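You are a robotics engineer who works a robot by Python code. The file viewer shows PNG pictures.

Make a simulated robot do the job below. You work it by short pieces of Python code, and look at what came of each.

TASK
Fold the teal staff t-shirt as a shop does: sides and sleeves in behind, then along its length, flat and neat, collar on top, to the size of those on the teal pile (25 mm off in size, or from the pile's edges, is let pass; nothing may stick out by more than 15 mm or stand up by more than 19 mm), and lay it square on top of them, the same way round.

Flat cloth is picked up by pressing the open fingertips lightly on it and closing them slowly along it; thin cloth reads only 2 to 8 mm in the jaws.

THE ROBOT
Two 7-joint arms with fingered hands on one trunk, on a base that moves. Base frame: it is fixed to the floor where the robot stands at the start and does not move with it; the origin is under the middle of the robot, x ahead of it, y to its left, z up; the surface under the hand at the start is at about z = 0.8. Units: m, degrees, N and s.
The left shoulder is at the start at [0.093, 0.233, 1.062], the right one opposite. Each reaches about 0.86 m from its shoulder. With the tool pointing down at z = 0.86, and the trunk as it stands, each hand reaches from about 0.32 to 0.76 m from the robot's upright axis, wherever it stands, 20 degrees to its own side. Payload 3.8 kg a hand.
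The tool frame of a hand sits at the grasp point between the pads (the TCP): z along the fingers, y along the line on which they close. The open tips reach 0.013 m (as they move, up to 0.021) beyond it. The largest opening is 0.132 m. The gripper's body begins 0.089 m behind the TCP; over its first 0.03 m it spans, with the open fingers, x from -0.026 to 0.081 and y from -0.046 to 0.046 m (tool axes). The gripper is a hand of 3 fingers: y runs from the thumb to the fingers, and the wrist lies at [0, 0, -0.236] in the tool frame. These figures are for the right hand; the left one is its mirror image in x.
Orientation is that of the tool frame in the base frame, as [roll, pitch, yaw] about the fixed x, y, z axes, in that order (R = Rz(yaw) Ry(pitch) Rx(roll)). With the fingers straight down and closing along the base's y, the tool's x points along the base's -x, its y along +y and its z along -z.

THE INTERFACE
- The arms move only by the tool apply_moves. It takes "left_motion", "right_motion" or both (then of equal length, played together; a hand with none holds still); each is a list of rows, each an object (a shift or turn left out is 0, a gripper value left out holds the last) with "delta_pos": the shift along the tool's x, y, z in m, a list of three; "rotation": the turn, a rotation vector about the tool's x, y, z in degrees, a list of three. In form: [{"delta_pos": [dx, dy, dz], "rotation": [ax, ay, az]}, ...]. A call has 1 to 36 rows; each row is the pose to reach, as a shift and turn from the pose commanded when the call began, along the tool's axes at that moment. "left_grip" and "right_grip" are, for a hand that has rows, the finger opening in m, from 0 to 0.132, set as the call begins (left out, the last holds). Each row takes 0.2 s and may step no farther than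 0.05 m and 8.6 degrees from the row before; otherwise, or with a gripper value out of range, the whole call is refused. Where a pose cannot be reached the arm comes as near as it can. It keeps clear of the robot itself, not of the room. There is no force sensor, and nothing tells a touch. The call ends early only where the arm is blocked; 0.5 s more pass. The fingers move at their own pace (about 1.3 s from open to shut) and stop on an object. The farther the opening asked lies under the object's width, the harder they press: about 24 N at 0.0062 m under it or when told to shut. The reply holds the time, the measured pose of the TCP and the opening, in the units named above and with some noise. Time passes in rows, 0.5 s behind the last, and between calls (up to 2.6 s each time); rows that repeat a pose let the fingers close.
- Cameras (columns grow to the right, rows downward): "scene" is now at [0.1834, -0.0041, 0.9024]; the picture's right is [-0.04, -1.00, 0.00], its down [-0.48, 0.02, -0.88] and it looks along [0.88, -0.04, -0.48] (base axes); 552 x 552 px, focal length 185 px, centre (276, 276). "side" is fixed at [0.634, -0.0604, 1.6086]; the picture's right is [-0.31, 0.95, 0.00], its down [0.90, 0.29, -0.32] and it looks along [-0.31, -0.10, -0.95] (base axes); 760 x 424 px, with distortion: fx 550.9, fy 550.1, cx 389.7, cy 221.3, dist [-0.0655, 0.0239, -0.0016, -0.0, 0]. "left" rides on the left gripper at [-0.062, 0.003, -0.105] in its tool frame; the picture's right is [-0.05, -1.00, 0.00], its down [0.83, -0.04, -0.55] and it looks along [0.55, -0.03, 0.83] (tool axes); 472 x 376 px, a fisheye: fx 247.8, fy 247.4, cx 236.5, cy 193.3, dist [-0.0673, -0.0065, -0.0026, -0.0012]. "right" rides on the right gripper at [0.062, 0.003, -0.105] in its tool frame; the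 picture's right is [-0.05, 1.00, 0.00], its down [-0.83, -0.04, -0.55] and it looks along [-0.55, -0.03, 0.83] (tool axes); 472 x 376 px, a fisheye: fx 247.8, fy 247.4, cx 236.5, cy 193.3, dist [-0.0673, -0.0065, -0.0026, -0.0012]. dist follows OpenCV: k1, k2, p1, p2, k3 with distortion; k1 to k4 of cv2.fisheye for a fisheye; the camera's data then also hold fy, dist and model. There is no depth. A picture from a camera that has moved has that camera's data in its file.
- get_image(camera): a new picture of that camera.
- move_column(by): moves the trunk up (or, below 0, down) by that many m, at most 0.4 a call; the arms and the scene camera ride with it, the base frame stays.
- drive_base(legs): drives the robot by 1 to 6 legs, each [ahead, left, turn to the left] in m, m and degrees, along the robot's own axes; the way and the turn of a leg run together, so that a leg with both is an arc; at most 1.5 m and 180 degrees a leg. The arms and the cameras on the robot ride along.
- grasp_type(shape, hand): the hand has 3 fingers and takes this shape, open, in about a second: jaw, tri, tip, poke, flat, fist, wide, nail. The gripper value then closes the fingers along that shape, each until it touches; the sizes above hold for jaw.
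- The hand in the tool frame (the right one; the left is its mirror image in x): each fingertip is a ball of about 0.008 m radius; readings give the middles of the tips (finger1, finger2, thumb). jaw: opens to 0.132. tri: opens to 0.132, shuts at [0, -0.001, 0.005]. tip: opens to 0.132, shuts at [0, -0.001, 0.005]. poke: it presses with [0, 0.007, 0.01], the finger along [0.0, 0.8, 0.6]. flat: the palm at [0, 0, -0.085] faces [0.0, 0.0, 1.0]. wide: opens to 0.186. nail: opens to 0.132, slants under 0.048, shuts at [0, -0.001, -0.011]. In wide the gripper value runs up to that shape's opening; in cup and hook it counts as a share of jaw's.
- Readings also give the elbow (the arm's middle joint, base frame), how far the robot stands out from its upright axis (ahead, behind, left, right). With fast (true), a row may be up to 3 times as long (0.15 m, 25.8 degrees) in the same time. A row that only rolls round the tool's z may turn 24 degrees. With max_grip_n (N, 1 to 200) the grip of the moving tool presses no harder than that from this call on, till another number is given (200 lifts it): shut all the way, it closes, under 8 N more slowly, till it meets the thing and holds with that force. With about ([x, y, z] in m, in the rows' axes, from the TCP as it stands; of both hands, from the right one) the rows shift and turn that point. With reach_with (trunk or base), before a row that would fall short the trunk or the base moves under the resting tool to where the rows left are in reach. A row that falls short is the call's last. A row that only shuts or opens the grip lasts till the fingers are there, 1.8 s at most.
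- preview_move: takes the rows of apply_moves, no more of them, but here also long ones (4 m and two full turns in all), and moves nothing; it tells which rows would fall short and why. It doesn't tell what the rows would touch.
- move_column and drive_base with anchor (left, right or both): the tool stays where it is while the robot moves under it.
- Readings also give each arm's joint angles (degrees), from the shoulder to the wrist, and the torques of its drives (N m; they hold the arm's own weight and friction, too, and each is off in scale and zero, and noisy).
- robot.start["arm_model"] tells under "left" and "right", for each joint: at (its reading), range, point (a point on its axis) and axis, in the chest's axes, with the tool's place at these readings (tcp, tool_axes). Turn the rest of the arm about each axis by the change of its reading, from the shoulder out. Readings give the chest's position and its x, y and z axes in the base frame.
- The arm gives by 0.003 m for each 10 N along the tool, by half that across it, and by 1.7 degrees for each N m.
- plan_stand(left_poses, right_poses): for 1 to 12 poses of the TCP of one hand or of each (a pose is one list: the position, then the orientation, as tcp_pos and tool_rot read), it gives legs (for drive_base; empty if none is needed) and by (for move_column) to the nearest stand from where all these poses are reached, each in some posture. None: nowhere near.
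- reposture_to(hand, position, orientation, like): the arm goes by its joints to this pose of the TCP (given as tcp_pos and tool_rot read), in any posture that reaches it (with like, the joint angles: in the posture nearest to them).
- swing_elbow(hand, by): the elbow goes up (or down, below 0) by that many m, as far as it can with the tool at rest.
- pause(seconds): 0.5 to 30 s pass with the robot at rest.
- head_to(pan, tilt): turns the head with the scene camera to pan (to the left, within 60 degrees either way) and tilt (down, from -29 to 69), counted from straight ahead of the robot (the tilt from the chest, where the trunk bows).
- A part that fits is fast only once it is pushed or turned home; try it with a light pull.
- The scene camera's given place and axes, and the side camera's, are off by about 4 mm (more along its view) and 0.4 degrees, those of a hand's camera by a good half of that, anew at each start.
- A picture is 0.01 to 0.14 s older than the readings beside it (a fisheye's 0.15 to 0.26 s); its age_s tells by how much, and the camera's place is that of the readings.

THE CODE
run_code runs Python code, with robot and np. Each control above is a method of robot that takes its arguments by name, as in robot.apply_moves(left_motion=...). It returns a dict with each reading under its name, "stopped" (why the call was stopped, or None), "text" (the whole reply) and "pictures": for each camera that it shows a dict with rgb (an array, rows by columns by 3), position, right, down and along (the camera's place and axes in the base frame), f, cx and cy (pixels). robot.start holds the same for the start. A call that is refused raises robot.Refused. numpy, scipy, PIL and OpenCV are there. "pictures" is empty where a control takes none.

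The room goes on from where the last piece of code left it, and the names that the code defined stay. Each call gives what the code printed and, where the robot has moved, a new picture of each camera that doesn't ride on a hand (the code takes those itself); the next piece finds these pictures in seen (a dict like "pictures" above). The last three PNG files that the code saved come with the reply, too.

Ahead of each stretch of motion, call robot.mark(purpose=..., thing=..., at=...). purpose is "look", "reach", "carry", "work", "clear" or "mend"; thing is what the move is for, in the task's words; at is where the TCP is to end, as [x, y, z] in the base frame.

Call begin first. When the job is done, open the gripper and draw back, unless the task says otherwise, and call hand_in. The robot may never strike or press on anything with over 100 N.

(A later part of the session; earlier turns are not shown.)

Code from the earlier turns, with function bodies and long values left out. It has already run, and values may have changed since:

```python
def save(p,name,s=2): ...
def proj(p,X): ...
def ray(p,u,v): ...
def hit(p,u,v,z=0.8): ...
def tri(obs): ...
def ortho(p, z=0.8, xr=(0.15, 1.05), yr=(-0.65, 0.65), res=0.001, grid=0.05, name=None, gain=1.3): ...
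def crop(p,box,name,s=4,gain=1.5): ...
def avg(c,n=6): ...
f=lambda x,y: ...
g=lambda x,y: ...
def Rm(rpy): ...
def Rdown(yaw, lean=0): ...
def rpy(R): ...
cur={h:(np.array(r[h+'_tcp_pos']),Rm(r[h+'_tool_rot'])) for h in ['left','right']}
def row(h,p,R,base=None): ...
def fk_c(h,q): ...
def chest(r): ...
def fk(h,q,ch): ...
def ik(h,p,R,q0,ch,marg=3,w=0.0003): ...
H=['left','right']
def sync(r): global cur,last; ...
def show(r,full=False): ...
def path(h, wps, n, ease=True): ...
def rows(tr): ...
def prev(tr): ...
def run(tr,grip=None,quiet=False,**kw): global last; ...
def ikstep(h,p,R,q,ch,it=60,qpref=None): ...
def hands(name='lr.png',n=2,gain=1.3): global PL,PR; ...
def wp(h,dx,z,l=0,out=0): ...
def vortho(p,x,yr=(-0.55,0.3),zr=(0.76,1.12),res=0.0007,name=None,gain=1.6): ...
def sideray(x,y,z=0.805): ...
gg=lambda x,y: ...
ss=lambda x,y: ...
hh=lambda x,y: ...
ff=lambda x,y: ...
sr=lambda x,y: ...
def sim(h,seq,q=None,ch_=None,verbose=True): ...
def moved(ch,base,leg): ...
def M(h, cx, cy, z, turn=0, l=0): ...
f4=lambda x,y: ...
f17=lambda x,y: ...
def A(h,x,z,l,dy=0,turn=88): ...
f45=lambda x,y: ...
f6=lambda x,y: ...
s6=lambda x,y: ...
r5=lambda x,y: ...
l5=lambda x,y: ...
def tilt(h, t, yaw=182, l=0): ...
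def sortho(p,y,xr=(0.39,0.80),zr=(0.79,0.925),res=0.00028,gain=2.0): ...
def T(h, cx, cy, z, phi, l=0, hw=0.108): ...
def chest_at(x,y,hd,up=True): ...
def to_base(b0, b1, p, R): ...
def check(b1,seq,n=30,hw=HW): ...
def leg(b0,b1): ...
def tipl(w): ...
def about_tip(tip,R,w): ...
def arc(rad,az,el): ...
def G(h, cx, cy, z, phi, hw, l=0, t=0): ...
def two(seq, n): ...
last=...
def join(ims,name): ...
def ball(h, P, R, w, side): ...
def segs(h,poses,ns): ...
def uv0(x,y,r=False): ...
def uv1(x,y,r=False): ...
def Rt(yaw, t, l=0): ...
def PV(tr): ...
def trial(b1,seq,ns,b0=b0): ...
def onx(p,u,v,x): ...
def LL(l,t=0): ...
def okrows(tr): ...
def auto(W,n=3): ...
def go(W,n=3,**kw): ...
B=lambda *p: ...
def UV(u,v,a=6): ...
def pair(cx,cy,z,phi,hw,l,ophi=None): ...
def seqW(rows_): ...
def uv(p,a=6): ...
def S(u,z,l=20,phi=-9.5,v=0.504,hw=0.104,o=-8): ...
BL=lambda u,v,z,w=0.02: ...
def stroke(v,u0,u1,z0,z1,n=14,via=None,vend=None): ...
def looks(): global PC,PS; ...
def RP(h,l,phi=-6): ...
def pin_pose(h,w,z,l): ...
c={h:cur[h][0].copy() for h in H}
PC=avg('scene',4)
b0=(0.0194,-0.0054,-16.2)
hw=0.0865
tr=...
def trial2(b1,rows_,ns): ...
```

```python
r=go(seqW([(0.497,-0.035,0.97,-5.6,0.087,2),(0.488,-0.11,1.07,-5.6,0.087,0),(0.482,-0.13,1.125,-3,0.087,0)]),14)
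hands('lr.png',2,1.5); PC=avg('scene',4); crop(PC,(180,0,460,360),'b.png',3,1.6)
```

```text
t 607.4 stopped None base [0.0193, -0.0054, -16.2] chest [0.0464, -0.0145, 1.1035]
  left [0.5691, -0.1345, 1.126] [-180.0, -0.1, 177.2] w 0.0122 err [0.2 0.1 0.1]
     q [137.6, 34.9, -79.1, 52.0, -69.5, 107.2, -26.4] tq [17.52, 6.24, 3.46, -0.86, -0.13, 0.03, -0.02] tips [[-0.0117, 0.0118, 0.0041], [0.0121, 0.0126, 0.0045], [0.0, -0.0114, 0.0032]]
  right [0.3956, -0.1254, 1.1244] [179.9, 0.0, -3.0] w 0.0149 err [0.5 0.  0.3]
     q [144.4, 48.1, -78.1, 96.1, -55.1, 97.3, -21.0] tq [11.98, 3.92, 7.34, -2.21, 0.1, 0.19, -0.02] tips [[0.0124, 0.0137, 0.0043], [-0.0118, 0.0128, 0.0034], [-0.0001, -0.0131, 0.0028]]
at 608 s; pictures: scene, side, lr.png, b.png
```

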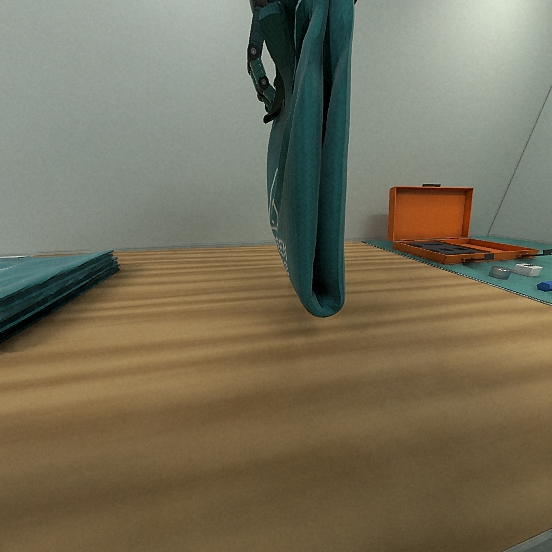

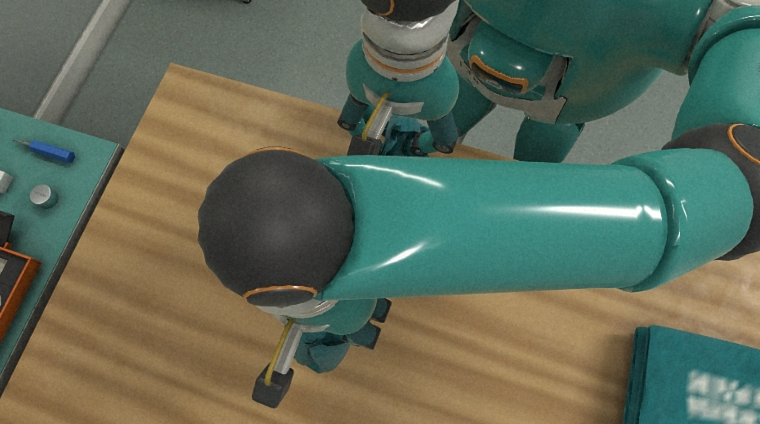

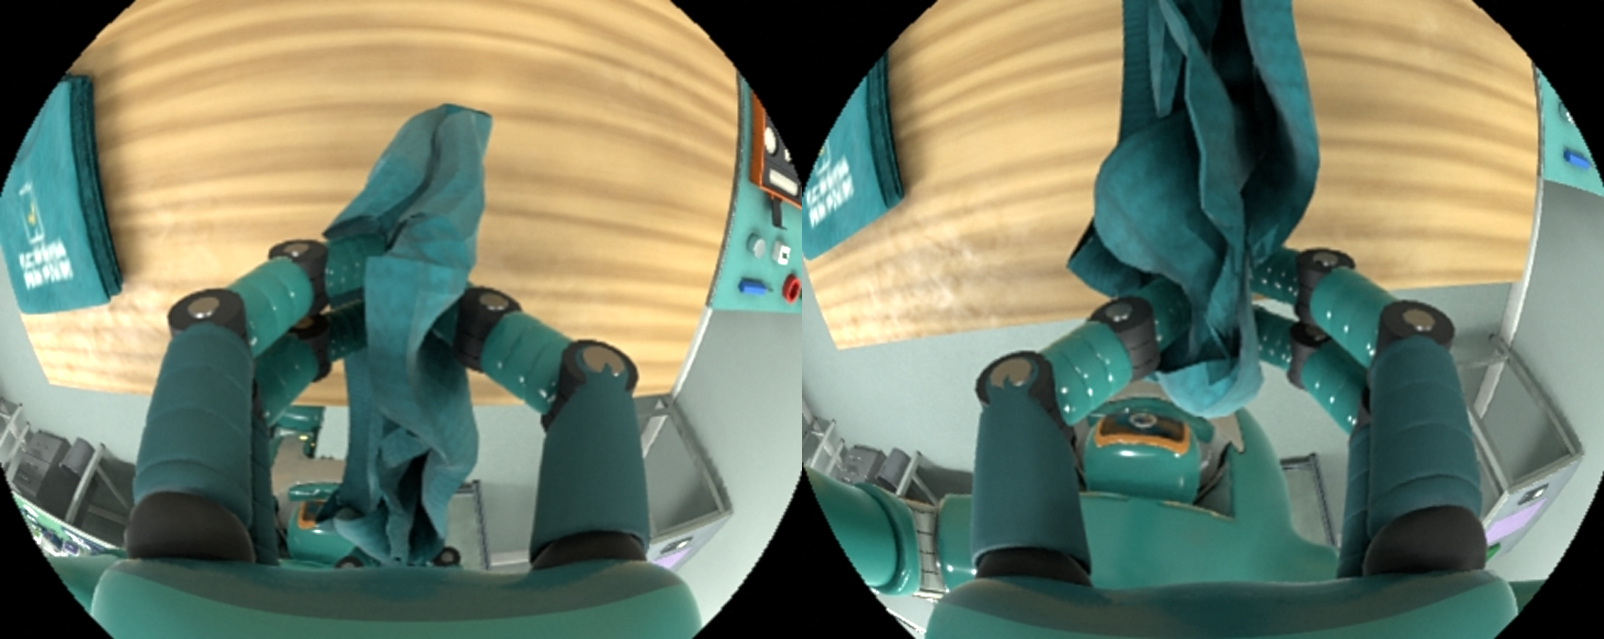

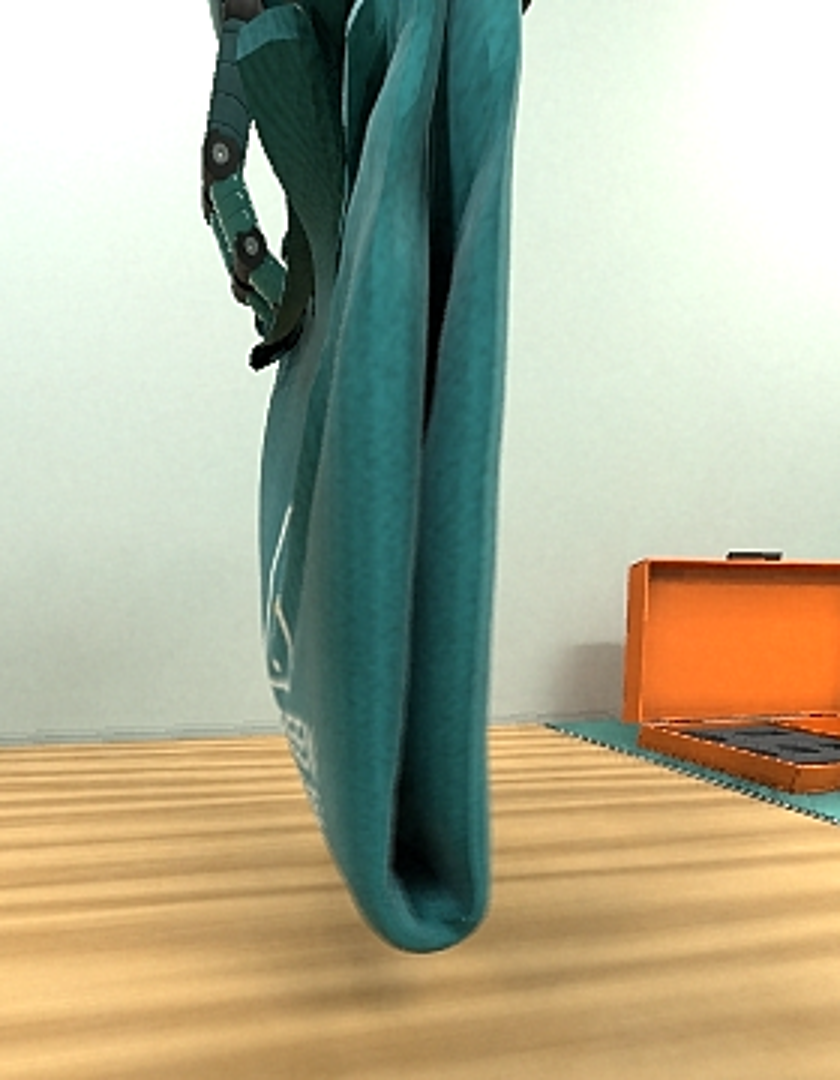

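```python
print('bottom near',onx(PC,322,317,0.358))
r=go(seqW([(0.472,-0.13,1.155,15,0.0868,3),(0.45,-0.128,1.17,45,0.086,9),(0.412,-0.12,1.175,75.8,0.0855,15)]),18)
hands('lr.png',2,1.5); PC=avg('scene',4); crop(PC,(80,0,552,400),'b.png',2.5,1.6)
```

```text
bottom near [ 0.358 -0.133  0.857]
t 612.3 stopped None base [0.0193, -0.0054, -16.2] chest [0.0463, -0.0146, 1.1025]
  left [0.4328, -0.0363, 1.176] [-165.2, 0.1, -103.9] w 0.0096 err [-0.2  0.8  0.1]
     q [155.2, 63.1, -83.4, 106.4, -59.5, 96.5, 79.9] tq [10.56, 1.23, 4.1, -3.31, -0.25, 0.23, -0.06] tips [[-0.0118, 0.01, 0.0053], [0.012, 0.0104, 0.004], [0.0, -0.0114, 0.0032]]
  right [0.3916, -0.2026, 1.1744] [164.9, 0.1, 76.0] w 0.013 err [0.6 0.3 0.3]
     q [145.0, 61.4, -70.4, 105.8, -64.5, 102.3, -101.5] tq [10.54, 2.09, 6.88, -2.7, -0.11, 0.23, -0.11] tips [[0.0124, 0.0137, 0.005], [-0.0118, 0.0128, 0.0034], [0.0004, -0.0114, 0.0036]]
at 613 s; pictures: scene, side, lr.png, b.png
```

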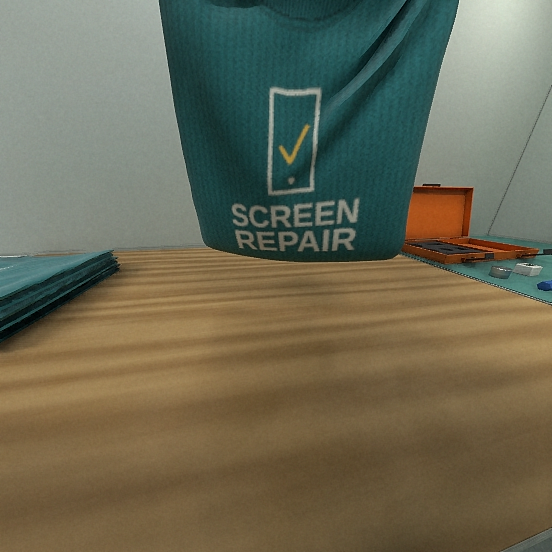

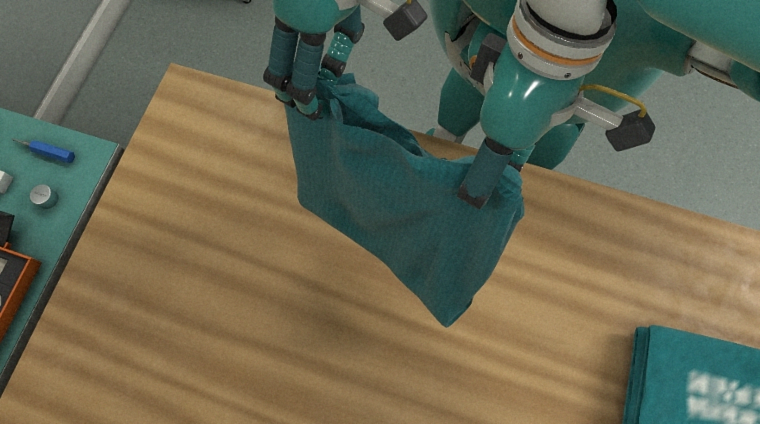

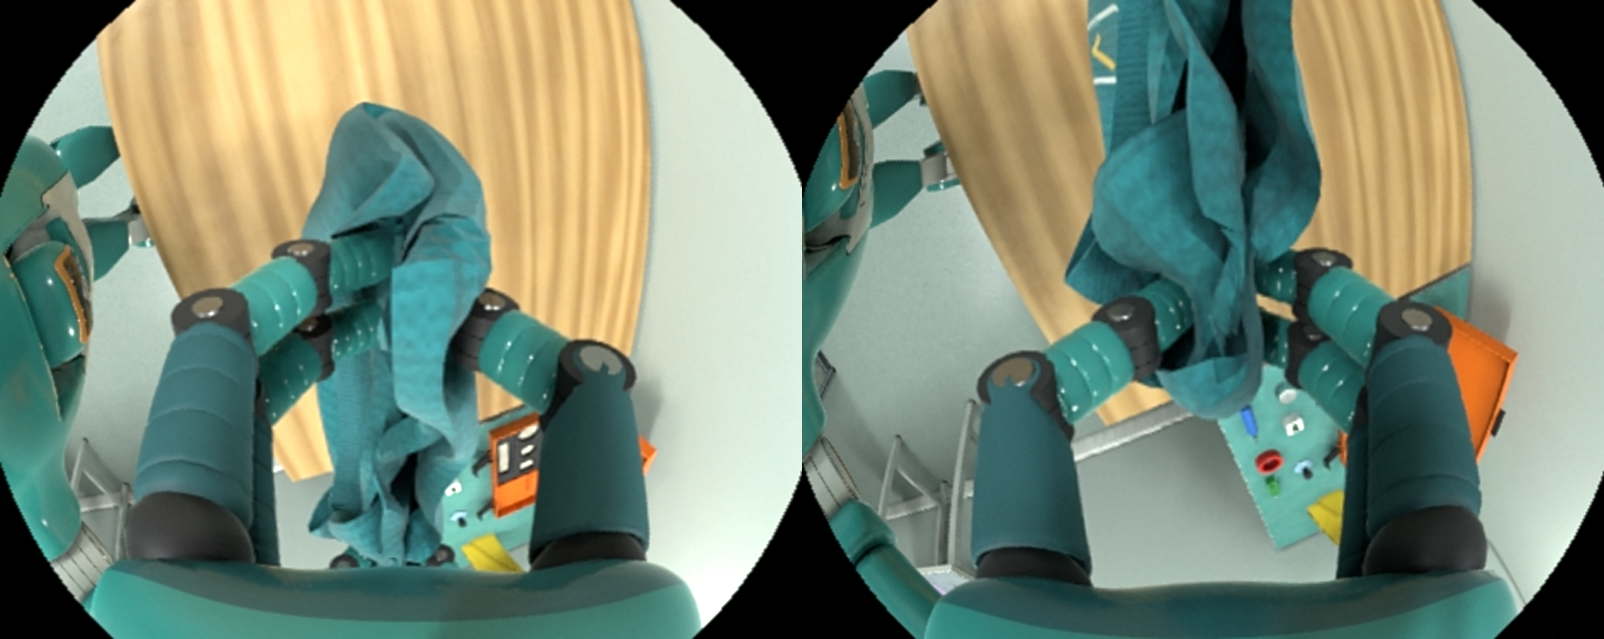

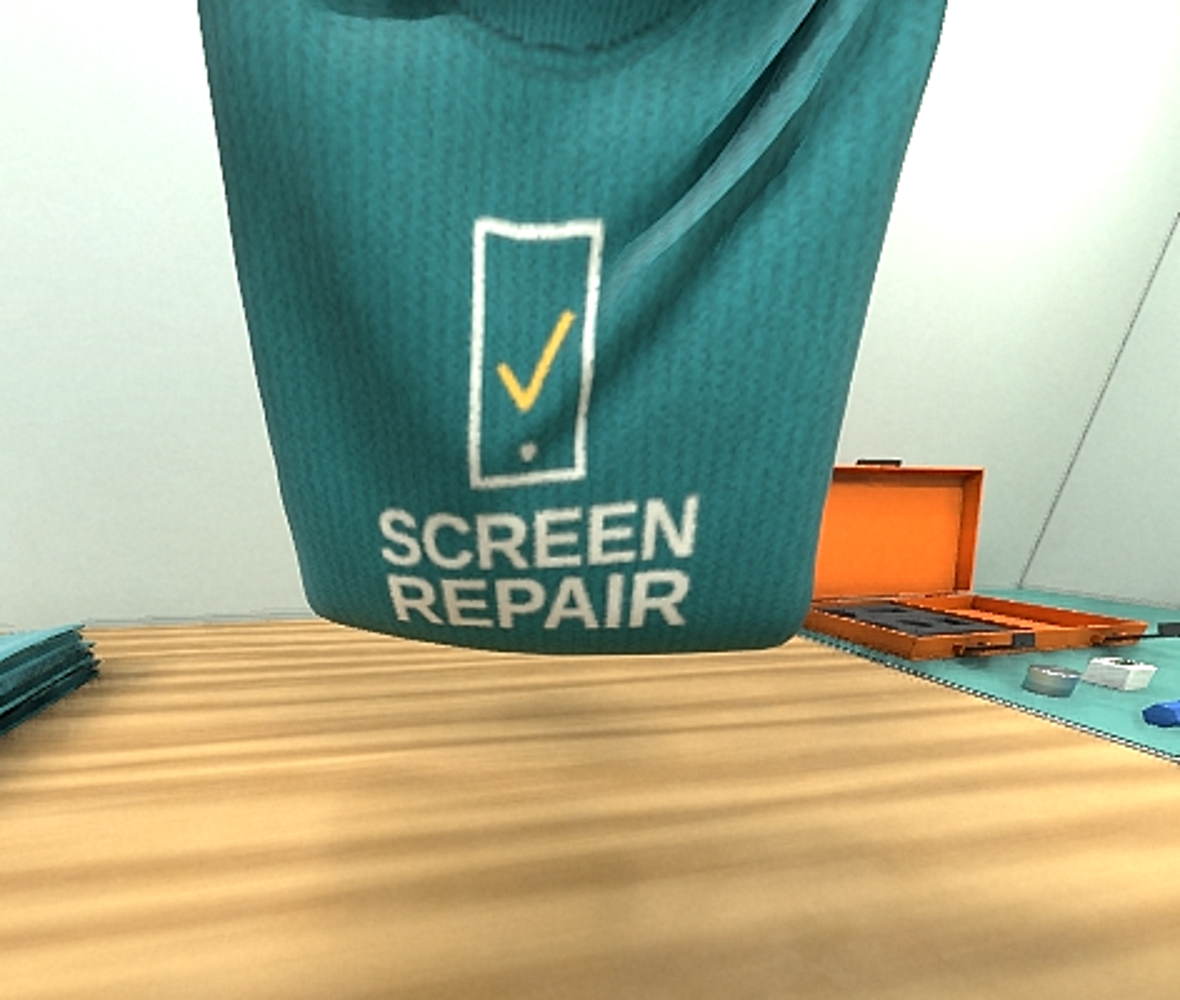

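```python
b0=tuple(last['robot x, y, heading']); b1=(0.043,0.375,1.0)
r=robot.drive_base(legs=[leg(b0,b1)]); sync(r); show(r); last=r
hands('lr.png',2,1.5); PC=avg('scene',4); crop(PC,(80,0,552,420),'b.png',2.5,1.6)
```

```text
t 620.9 stopped stopped in leg 1: the robot was blocked (the scanner: something stands in the base's way); the commanded pose is now the measured one base [0.0381, 0.3618, 0.6] chest [0.0734, 0.3636, 1.1026]
  left [0.4498, 0.4541, 1.1761] [-165.2, 0.1, -87.3] w 0.0096 err [0. 0. 0.]
     q [155.1, 63.0, -83.3, 106.4, -59.5, 96.5, 79.8] tq [10.21, 2.11, 3.88, -3.11, -0.26, 0.13, -0.05] tips [[-0.0118, 0.01, 0.0053], [0.012, 0.0104, 0.004], [0.0, -0.0114, 0.0032]]
  right [0.4583, 0.283, 1.1745] [165.0, 0.1, 92.7] w 0.0121 err [0. 0. 0.]
     q [145.0, 61.4, -70.4, 105.7, -64.5, 102.3, -101.5] tq [10.19, 1.72, 6.44, -2.47, -0.17, 0.11, -0.07] tips [[0.0128, 0.0128, 0.004], [-0.0119, 0.0118, 0.0052], [0.0, -0.0129, 0.0028]]
time: 620.9
left_tcp_pos: [0.4498, 0.4541, 1.1761]
left_tool_rot: [-165.2, 0.1, -87.3]
left_grip_width: 0.0096
left_shape: jaw
left_fingertips: [[-0.0118, 0.01, 0.0053], [0.012, 0.0104, 0.004], [0.0, -0.0114, 0.0032]]
left_joint angles: [155.1, 63.0, -83.3, 106.4, -59.5, 96.5, 79.8]
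left_joint torques: [10.21, 2.11, 3.88, -3.11, -0.26, 0.13, -0.05]
left_elbow: [0.314, 0.7319, 1.3391]
right_tcp_pos: [0.4583, 0.283, 1.1745]
right_tool_rot: [165.0, 0.1, 92.7]
right_grip_width: 0.0121
right_shape: jaw
right_fingertips: [[0.0128, 0.0128, 0.004], [-0.0119, 0.0118, 0.0052], [0.0, -0.0129, 0.0028]]
right_joint angles: [145.0, 61.4, -70.4, 105.7, -64.5, 102.3, -101.5]
right_joint torques: [10.19, 1.72, 6.44, -2.47, -0.17, 0.11, -0.07]
right_elbow: [0.349, 0.001, 1.3078]
trunk travel left (down, up): [-0.402, 0.08]
robot x, y, heading: [0.0381, 0.3618, 0.6]
stands out: [0.46, 0.28, 0.42, 0.43]
chest position: [0.0734, 0.3636, 1.1026]
chest axes: [[0.9163, 0.008, -0.4004], [-0.0087, 1.0, 0.0], [0.4004, 0.0035, 0.9163]]
head pan, tilt: [5.0, 22.0]
stopped in leg 1: the robot was blocked (the scanner: something stands in the base's way); the commanded pose is now the measured one
at 621 s; pictures: scene, side, lr.png, b.png
```

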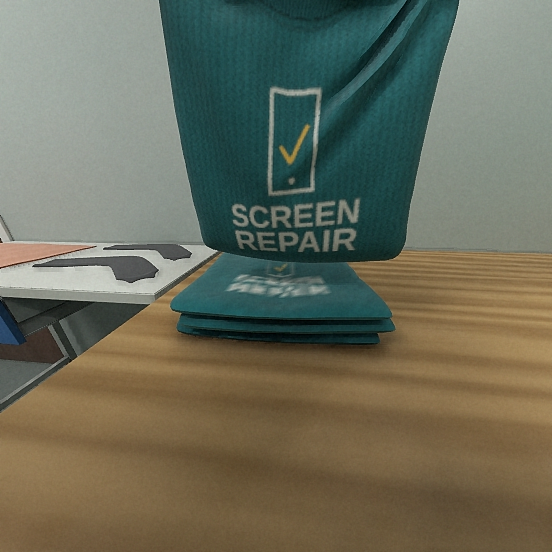

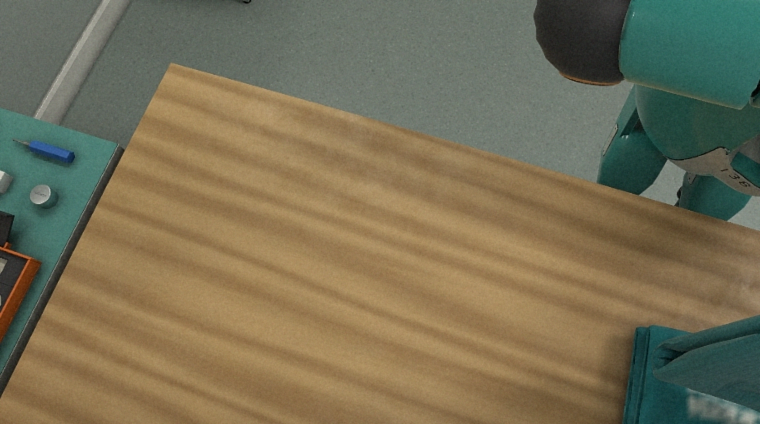

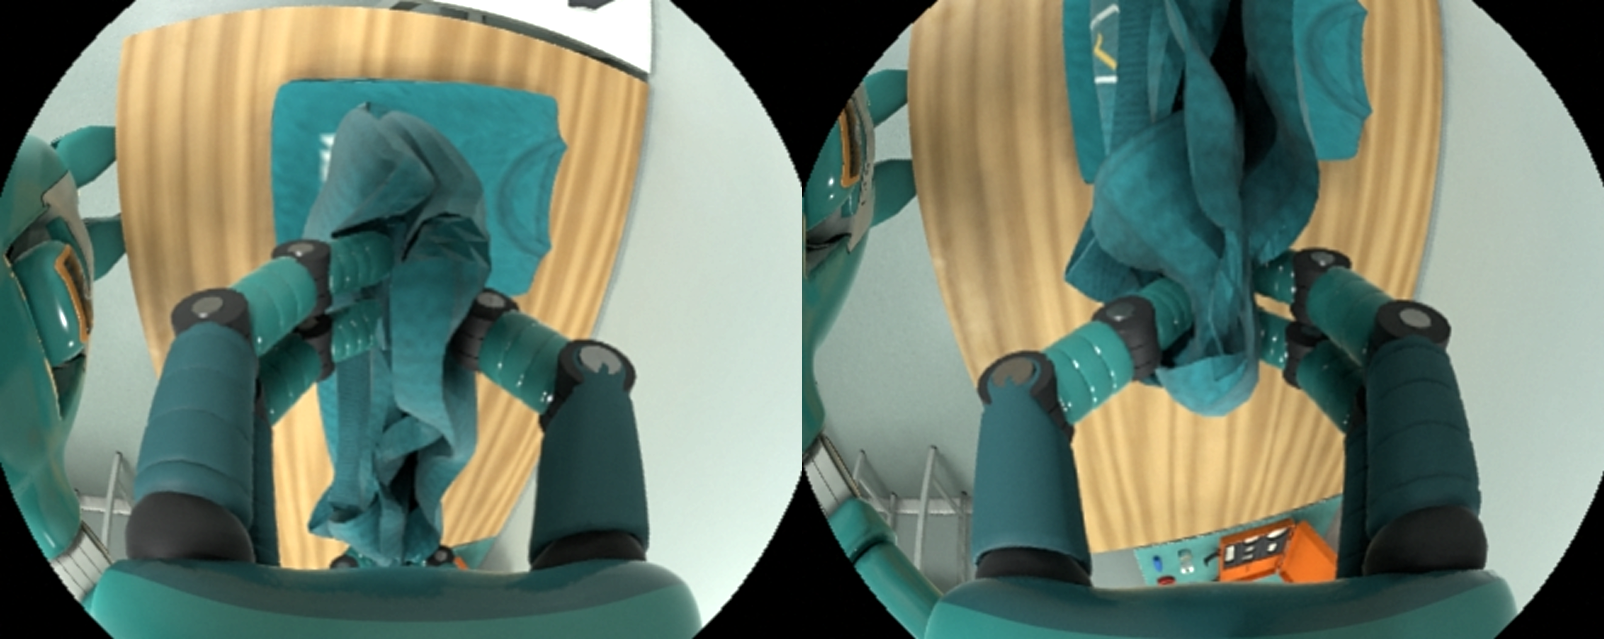

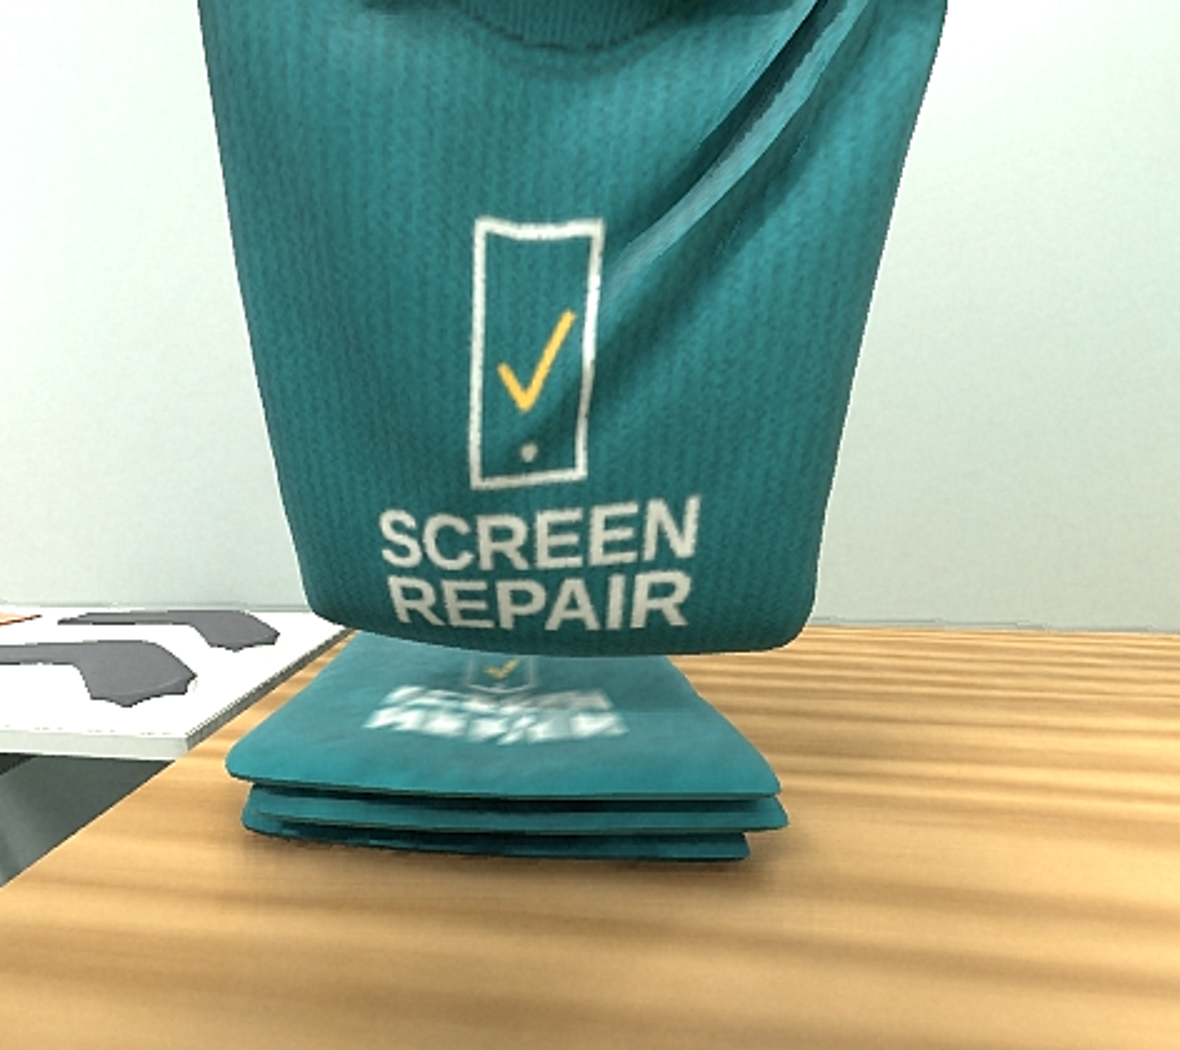

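```python
b0=(0.0381,0.3618,0.6)
PS=avg('side',6); PL=avg('left',4); PR=avg('right',4)
print(PC['position'])
for n,px in [('pile L',(170.5,306)),('pile R',(391,316))]:
    print(n,hit(PC,*px,0.85),hit(PC,*px,0.846),onx(PC,*px,0.415))
for n,px in [('pk L',(203,240)),('pk R',(404,248)),('pk bottom',(310,262))]:
    print(n,onx(PC,*px,0.455))
o1=ortho(PL,0.851,(0.36,0.82),(0.2,0.6),0.0007,0.02,None,1.4); o2=ortho(PR,0.851,(0.36,0.82),(0.2,0.6),0.0007,0.02,None,1.4); join([o1,o2],'o.png')
ortho(PS,0.851,(0.36,0.6),(0.2,0.46),0.0004,0.01,'a.png',1.5)
```

```text
[0.233 0.373 0.972]
pile L [0.42  0.524 0.85 ] [0.427 0.529 0.846] [0.415 0.519 0.853]
pile R [0.424 0.259 0.85 ] [0.43  0.255 0.846] [0.415 0.264 0.856]
pk L [0.455 0.486 0.927]
pk R [0.455 0.247 0.922]
pk bottom [0.455 0.352 0.902]
at 621 s; pictures: o.png, a.png
```

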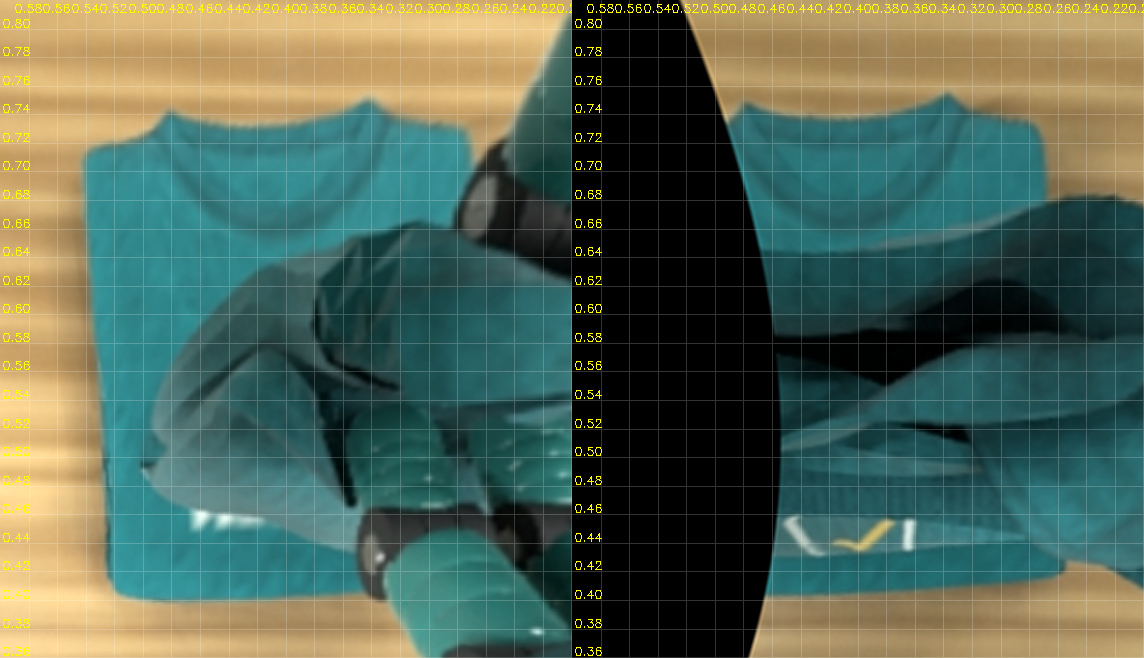

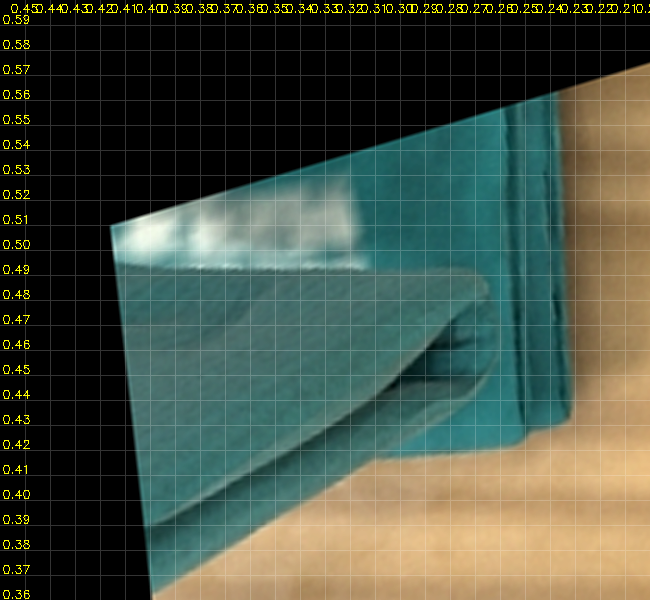

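```python
robot.mark(purpose='carry',thing='folded teal staff t-shirt onto the teal pile',at=[0.664,0.398,0.888])
ph=93.3; hwp=0.0865
A=[(0.430,0.389,1.15,ph,hwp,15),(0.425,0.391,1.124,ph,hwp,15),(0.445,0.392,1.10,ph,hwp,13),(0.485,0.394,1.068,ph,hwp,9)]
Bq=[(0.54,0.396,1.02,ph,hwp,4),(0.60,0.398,0.96,ph,hwp,-3),(0.664,0.399,0.89,ph,hwp,-10)]
print(PV(auto(seqW(A+Bq),20)))
r=go(seqW(A),13)
PS=avg('side',5); PC=avg('scene',4); crop(PC,(120,0,460,380),'b.png',3,1.6)
ortho(PS,0.865,(0.36,0.6),(0.2,0.46),0.0004,0.01,'a.png',1.5); hands('lr.png',2,1.4)
```

```text
OK
t 623.9 stopped None base [0.0381, 0.3618, 0.6] chest [0.0738, 0.3635, 1.1021]
  left [0.4801, 0.4801, 1.0686] [-170.9, 0.1, -86.6] w 0.0092 err [ 0.1 -0.3 -0.3]
     q [143.2, 66.5, -88.2, 112.9, -66.0, 87.4, 78.1] tq [11.96, 2.01, 4.44, -2.02, -0.2, 0.13, 0.01] tips [[-0.0115, 0.0113, 0.0052], [0.0118, 0.0109, 0.0044], [0.0008, -0.011, 0.0025]]
  right [0.4902, 0.3077, 1.0667] [170.7, -0.1, 93.5] w 0.0112 err [ 0.2  0.1 -0.4]
     q [134.0, 56.6, -75.4, 107.2, -71.2, 93.2, -101.6] tq [12.03, 2.62, 7.62, -2.1, -0.15, 0.21, -0.11] tips [[0.0128, 0.0128, 0.004], [-0.0114, 0.0127, 0.0044], [-0.0003, -0.0124, 0.0036]]
at 624 s; pictures: scene, side, b.png, a.png, lr.png
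```

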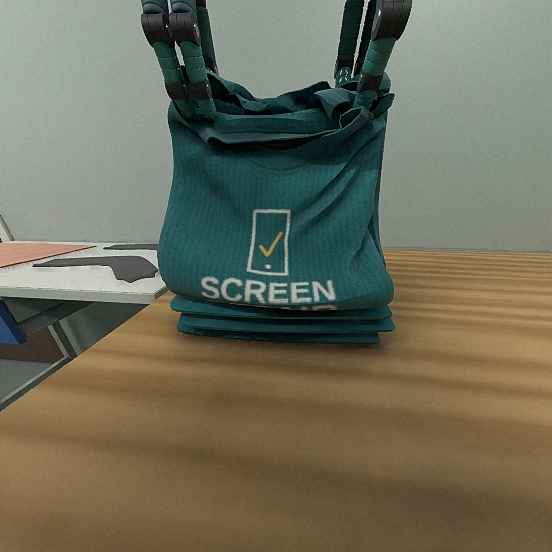

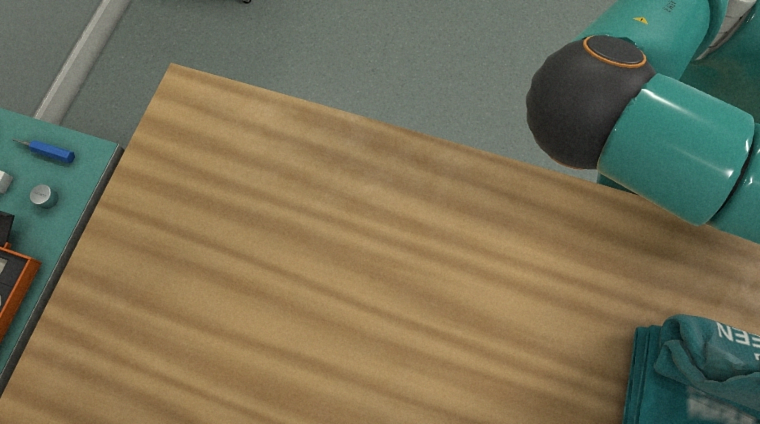

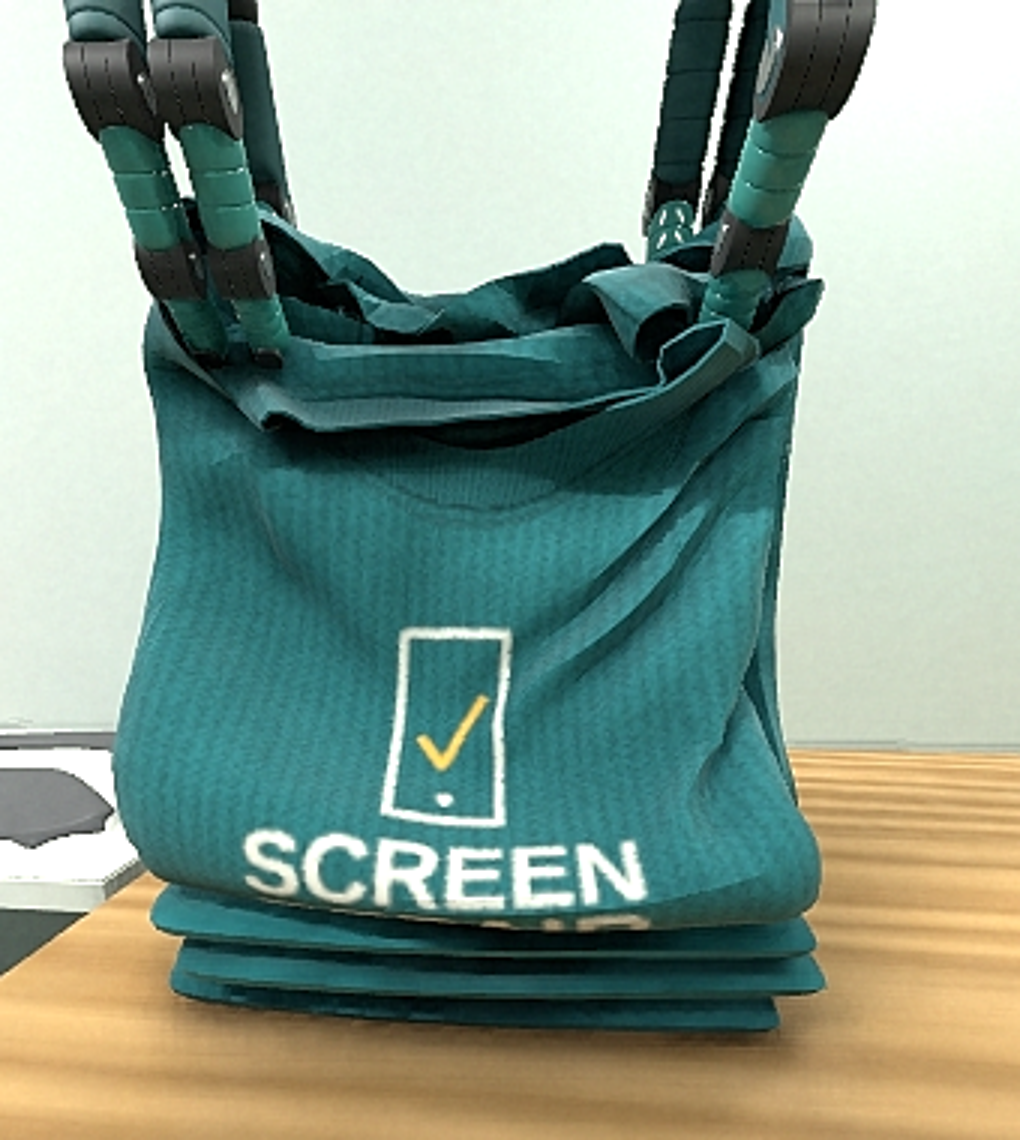

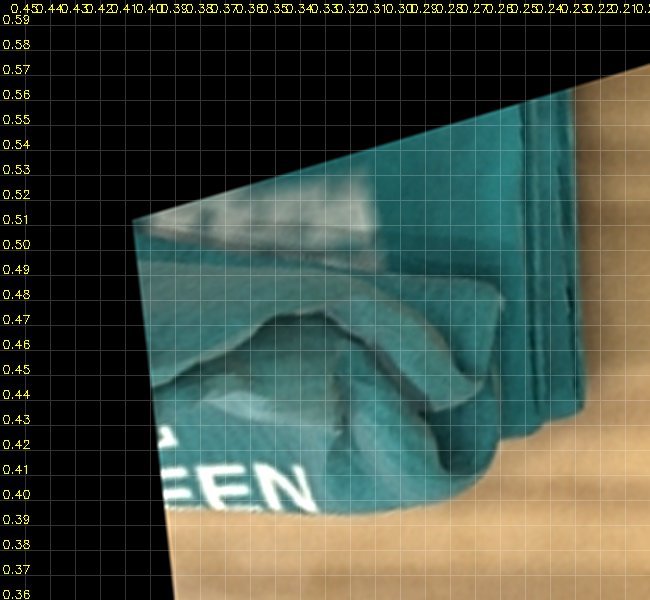

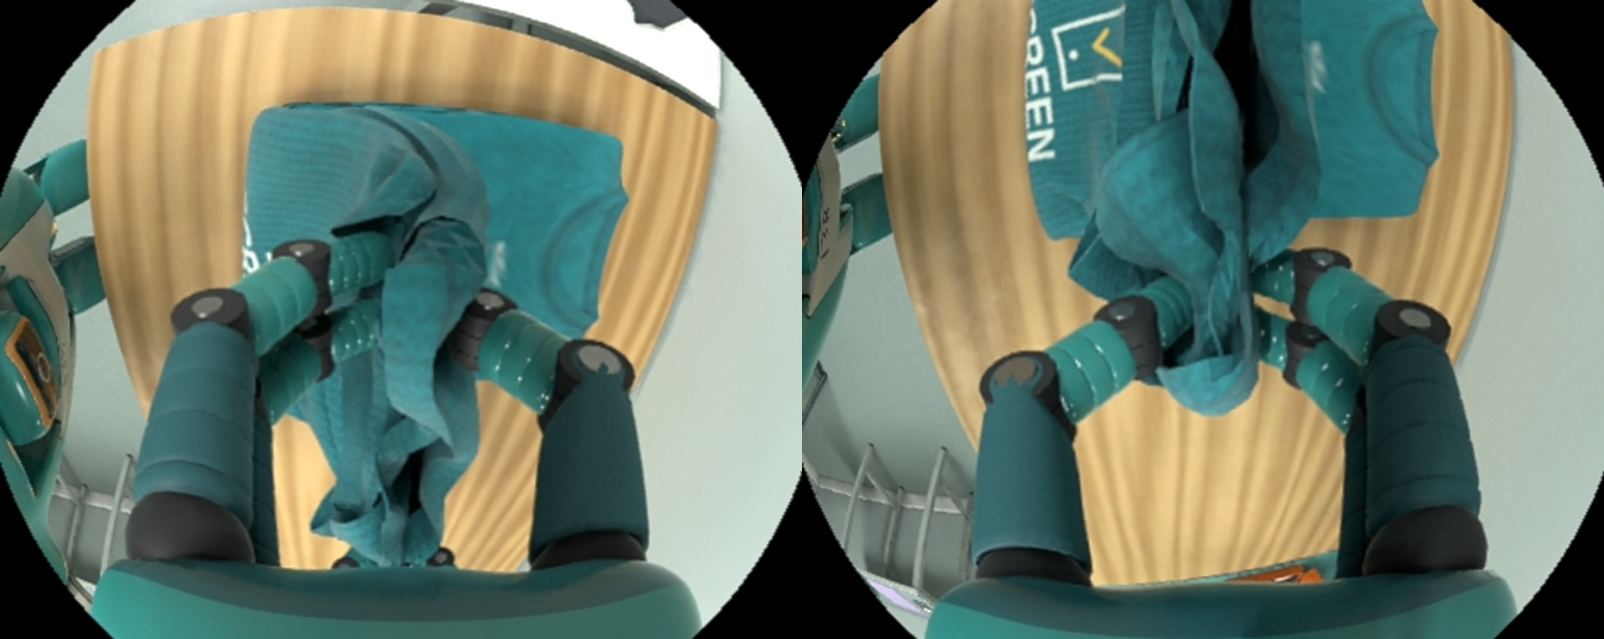

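```python
r=go(seqW([(0.545,0.395,1.02,ph,hwp,4),(0.605,0.397,0.96,ph,0.087,-3),(0.64,0.398,0.922,ph,0.087,-7)]),11)
PS=avg('side',5); PC=avg('scene',4); crop(PC,(140,150,420,360),'b.png',4,1.6)
ortho(PS,0.865,(0.36,0.6),(0.2,0.46),0.0004,0.01,'a.png',1.5); hands('lr.png',2,1.4)
```

```text
t 626.9 stopped None base [0.0381, 0.3618, 0.6] chest [0.0736, 0.3635, 1.1025]
  left [0.6348, 0.4848, 0.9228] [173.3, -0.2, -86.9] w 0.0087 err [-0.2 -0.1 -0.1]
     q [122.1, 44.2, -93.7, 63.9, -66.3, 87.8, 45.6] tq [17.73, 6.06, 3.84, -0.81, -0.15, 0.16, -0.01] tips [[-0.0115, 0.0113, 0.0052], [0.0118, 0.0109, 0.0044], [0.0008, -0.011, 0.0025]]
  right [0.6448, 0.3109, 0.9216] [-173.3, -0.2, 93.3] w 0.0109 err [-0.2 -0.2  0.5]
     q [118.7, 33.3, -83.2, 53.1, -74.5, 93.9, -137.8] tq [16.06, 5.74, 6.11, -0.84, -0.04, 0.15, 0.0] tips [[0.0128, 0.0128, 0.004], [-0.0116, 0.012, 0.0051], [-0.0003, -0.0124, 0.0036]]
at 627 s; pictures: scene, side, b.png, a.png, lr.png
```

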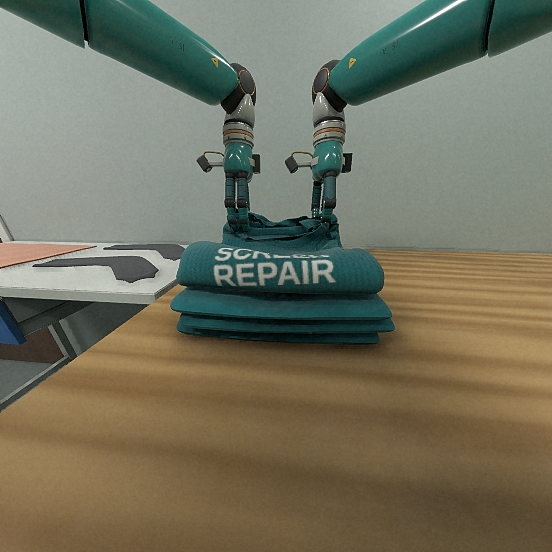

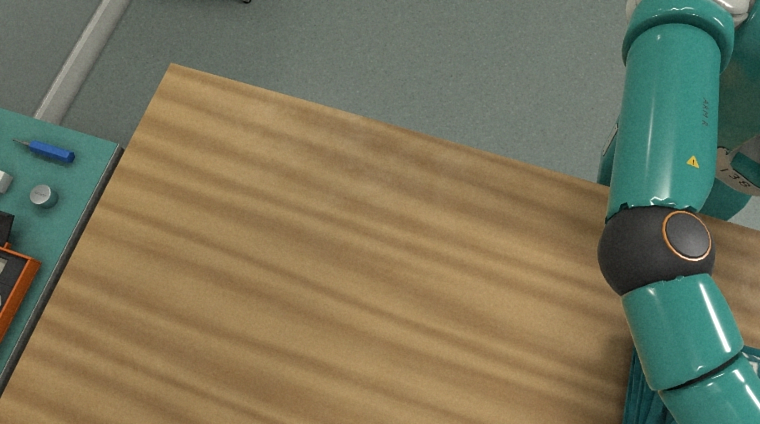

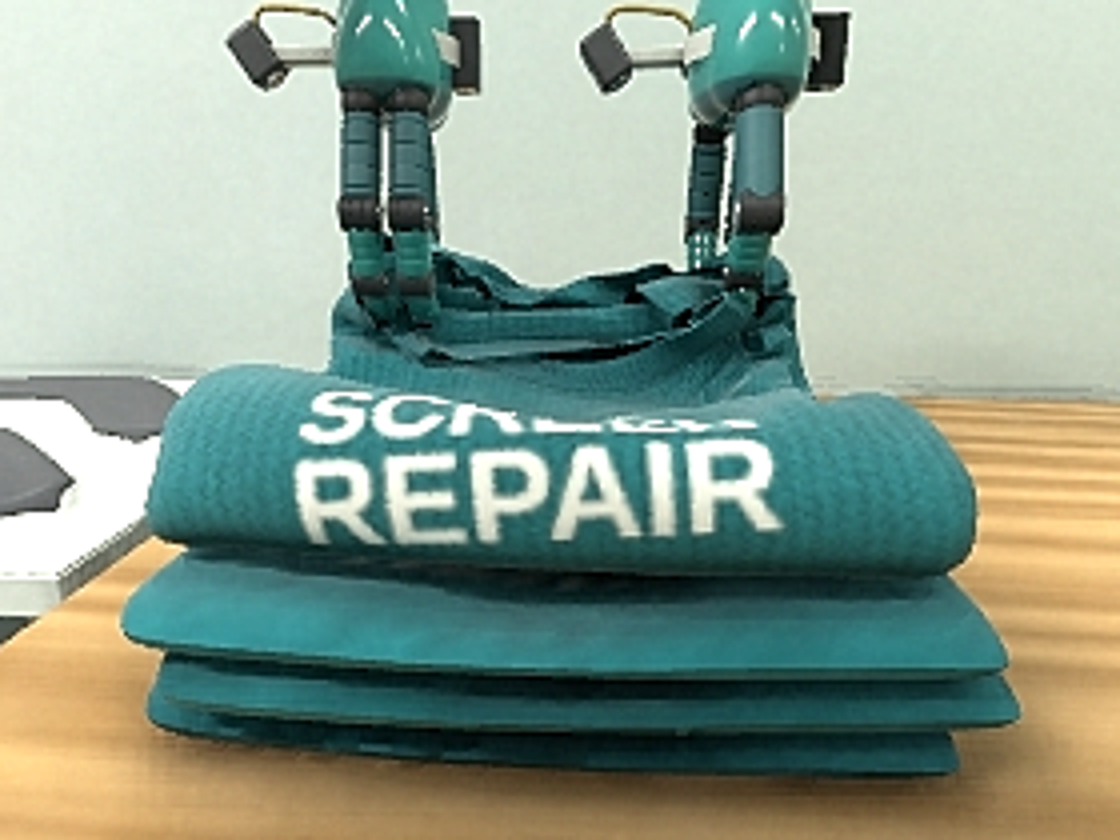

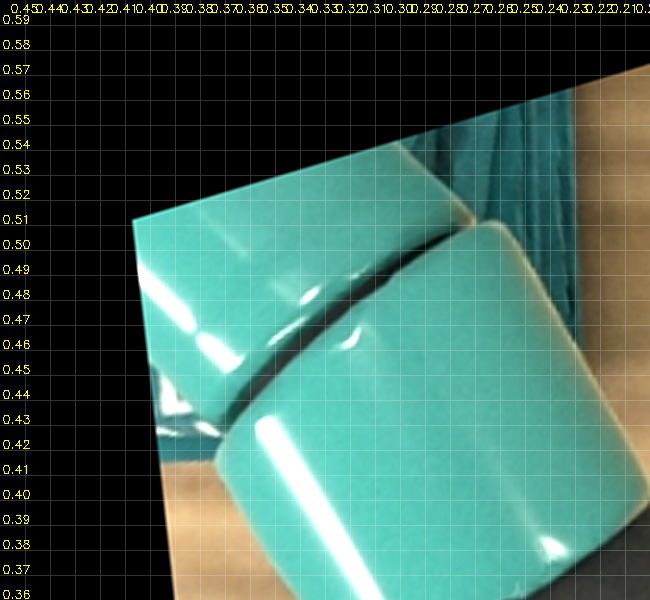

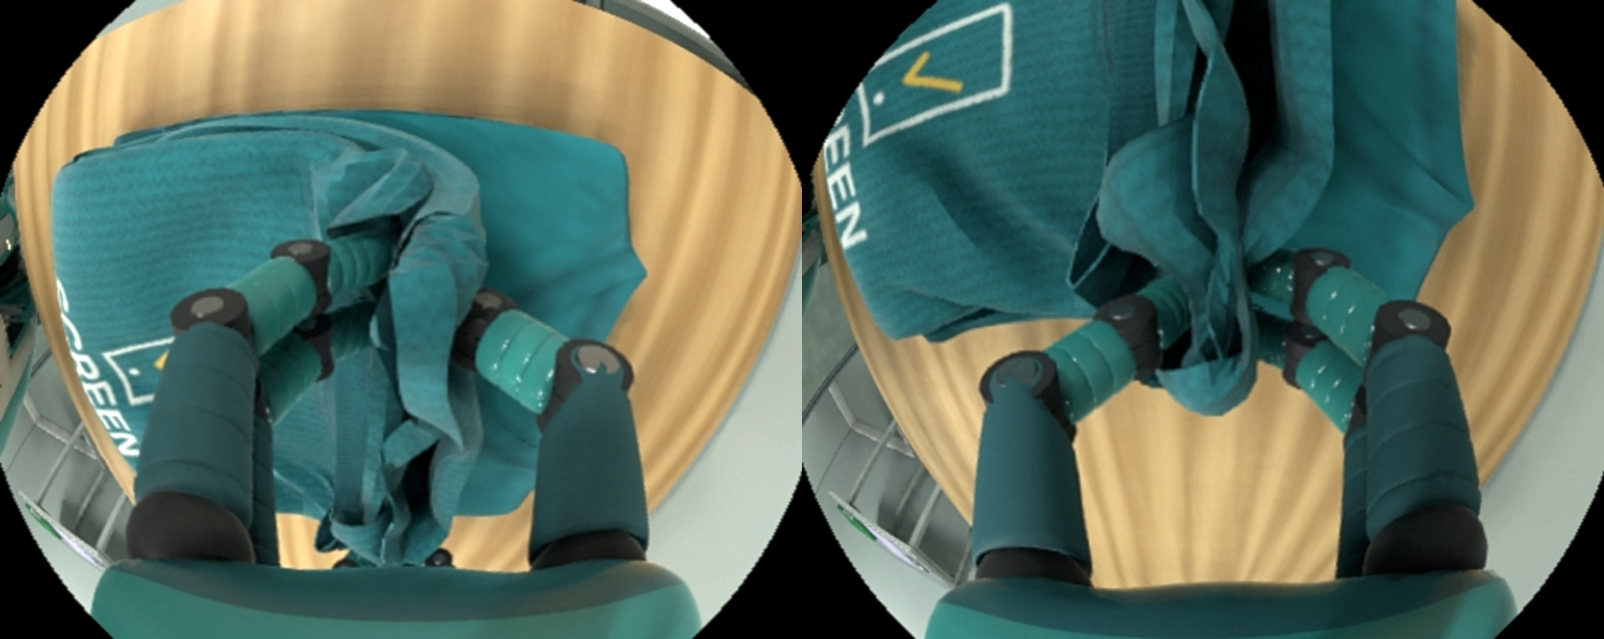

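```python
for n,px in [('bulb top L',(200,241)),('bulb top M',(290,250)),('bulb top R',(358,248))]: print(n,onx(PC,*px,0.45))
r=go(seqW([(0.655,0.398,0.902,ph,0.087,-9),(0.662,0.398,0.887,ph,0.087,-10)]),5)
PS=avg('side',3); PC=avg('scene',4); crop(PC,(140,150,420,360),'b.png',4,1.6); hands('lr.png',3,1.5)
```

```text
bulb top L [0.45  0.488 0.926]
bulb top M [0.45  0.377 0.917]
bulb top R [0.45  0.299 0.922]
t 628.5 stopped None base [0.0381, 0.3618, 0.6] chest [0.0733, 0.3635, 1.1026]
  left [0.6564, 0.4852, 0.8886] [170.2, -0.1, -86.7] w 0.0086 err [-0.6  0.3  0.7]
     q [118.0, 36.5, -93.9, 48.4, -65.8, 90.2, 37.6] tq [17.38, 5.35, 2.77, -1.12, -0.18, 0.03, -0.04] tips [[-0.0115, 0.0113, 0.0052], [0.0118, 0.0109, 0.0044], [0.0008, -0.011, 0.0025]]
  right [0.6661, 0.311, 0.8861] [-170.1, -0.2, 93.1] w 0.0109 err [-0.9 -0.1  0. ]
     q [116.3, 22.9, -84.2, 31.4, -74.9, 96.2, -149.5] tq [16.37, 5.55, 3.68, -0.63, 0.03, 0.15, -0.01] tips [[0.0128, 0.0128, 0.004], [-0.0116, 0.012, 0.0051], [-0.0003, -0.0124, 0.0036]]
at 629 s; pictures: scene, side, b.png, lr.png
```

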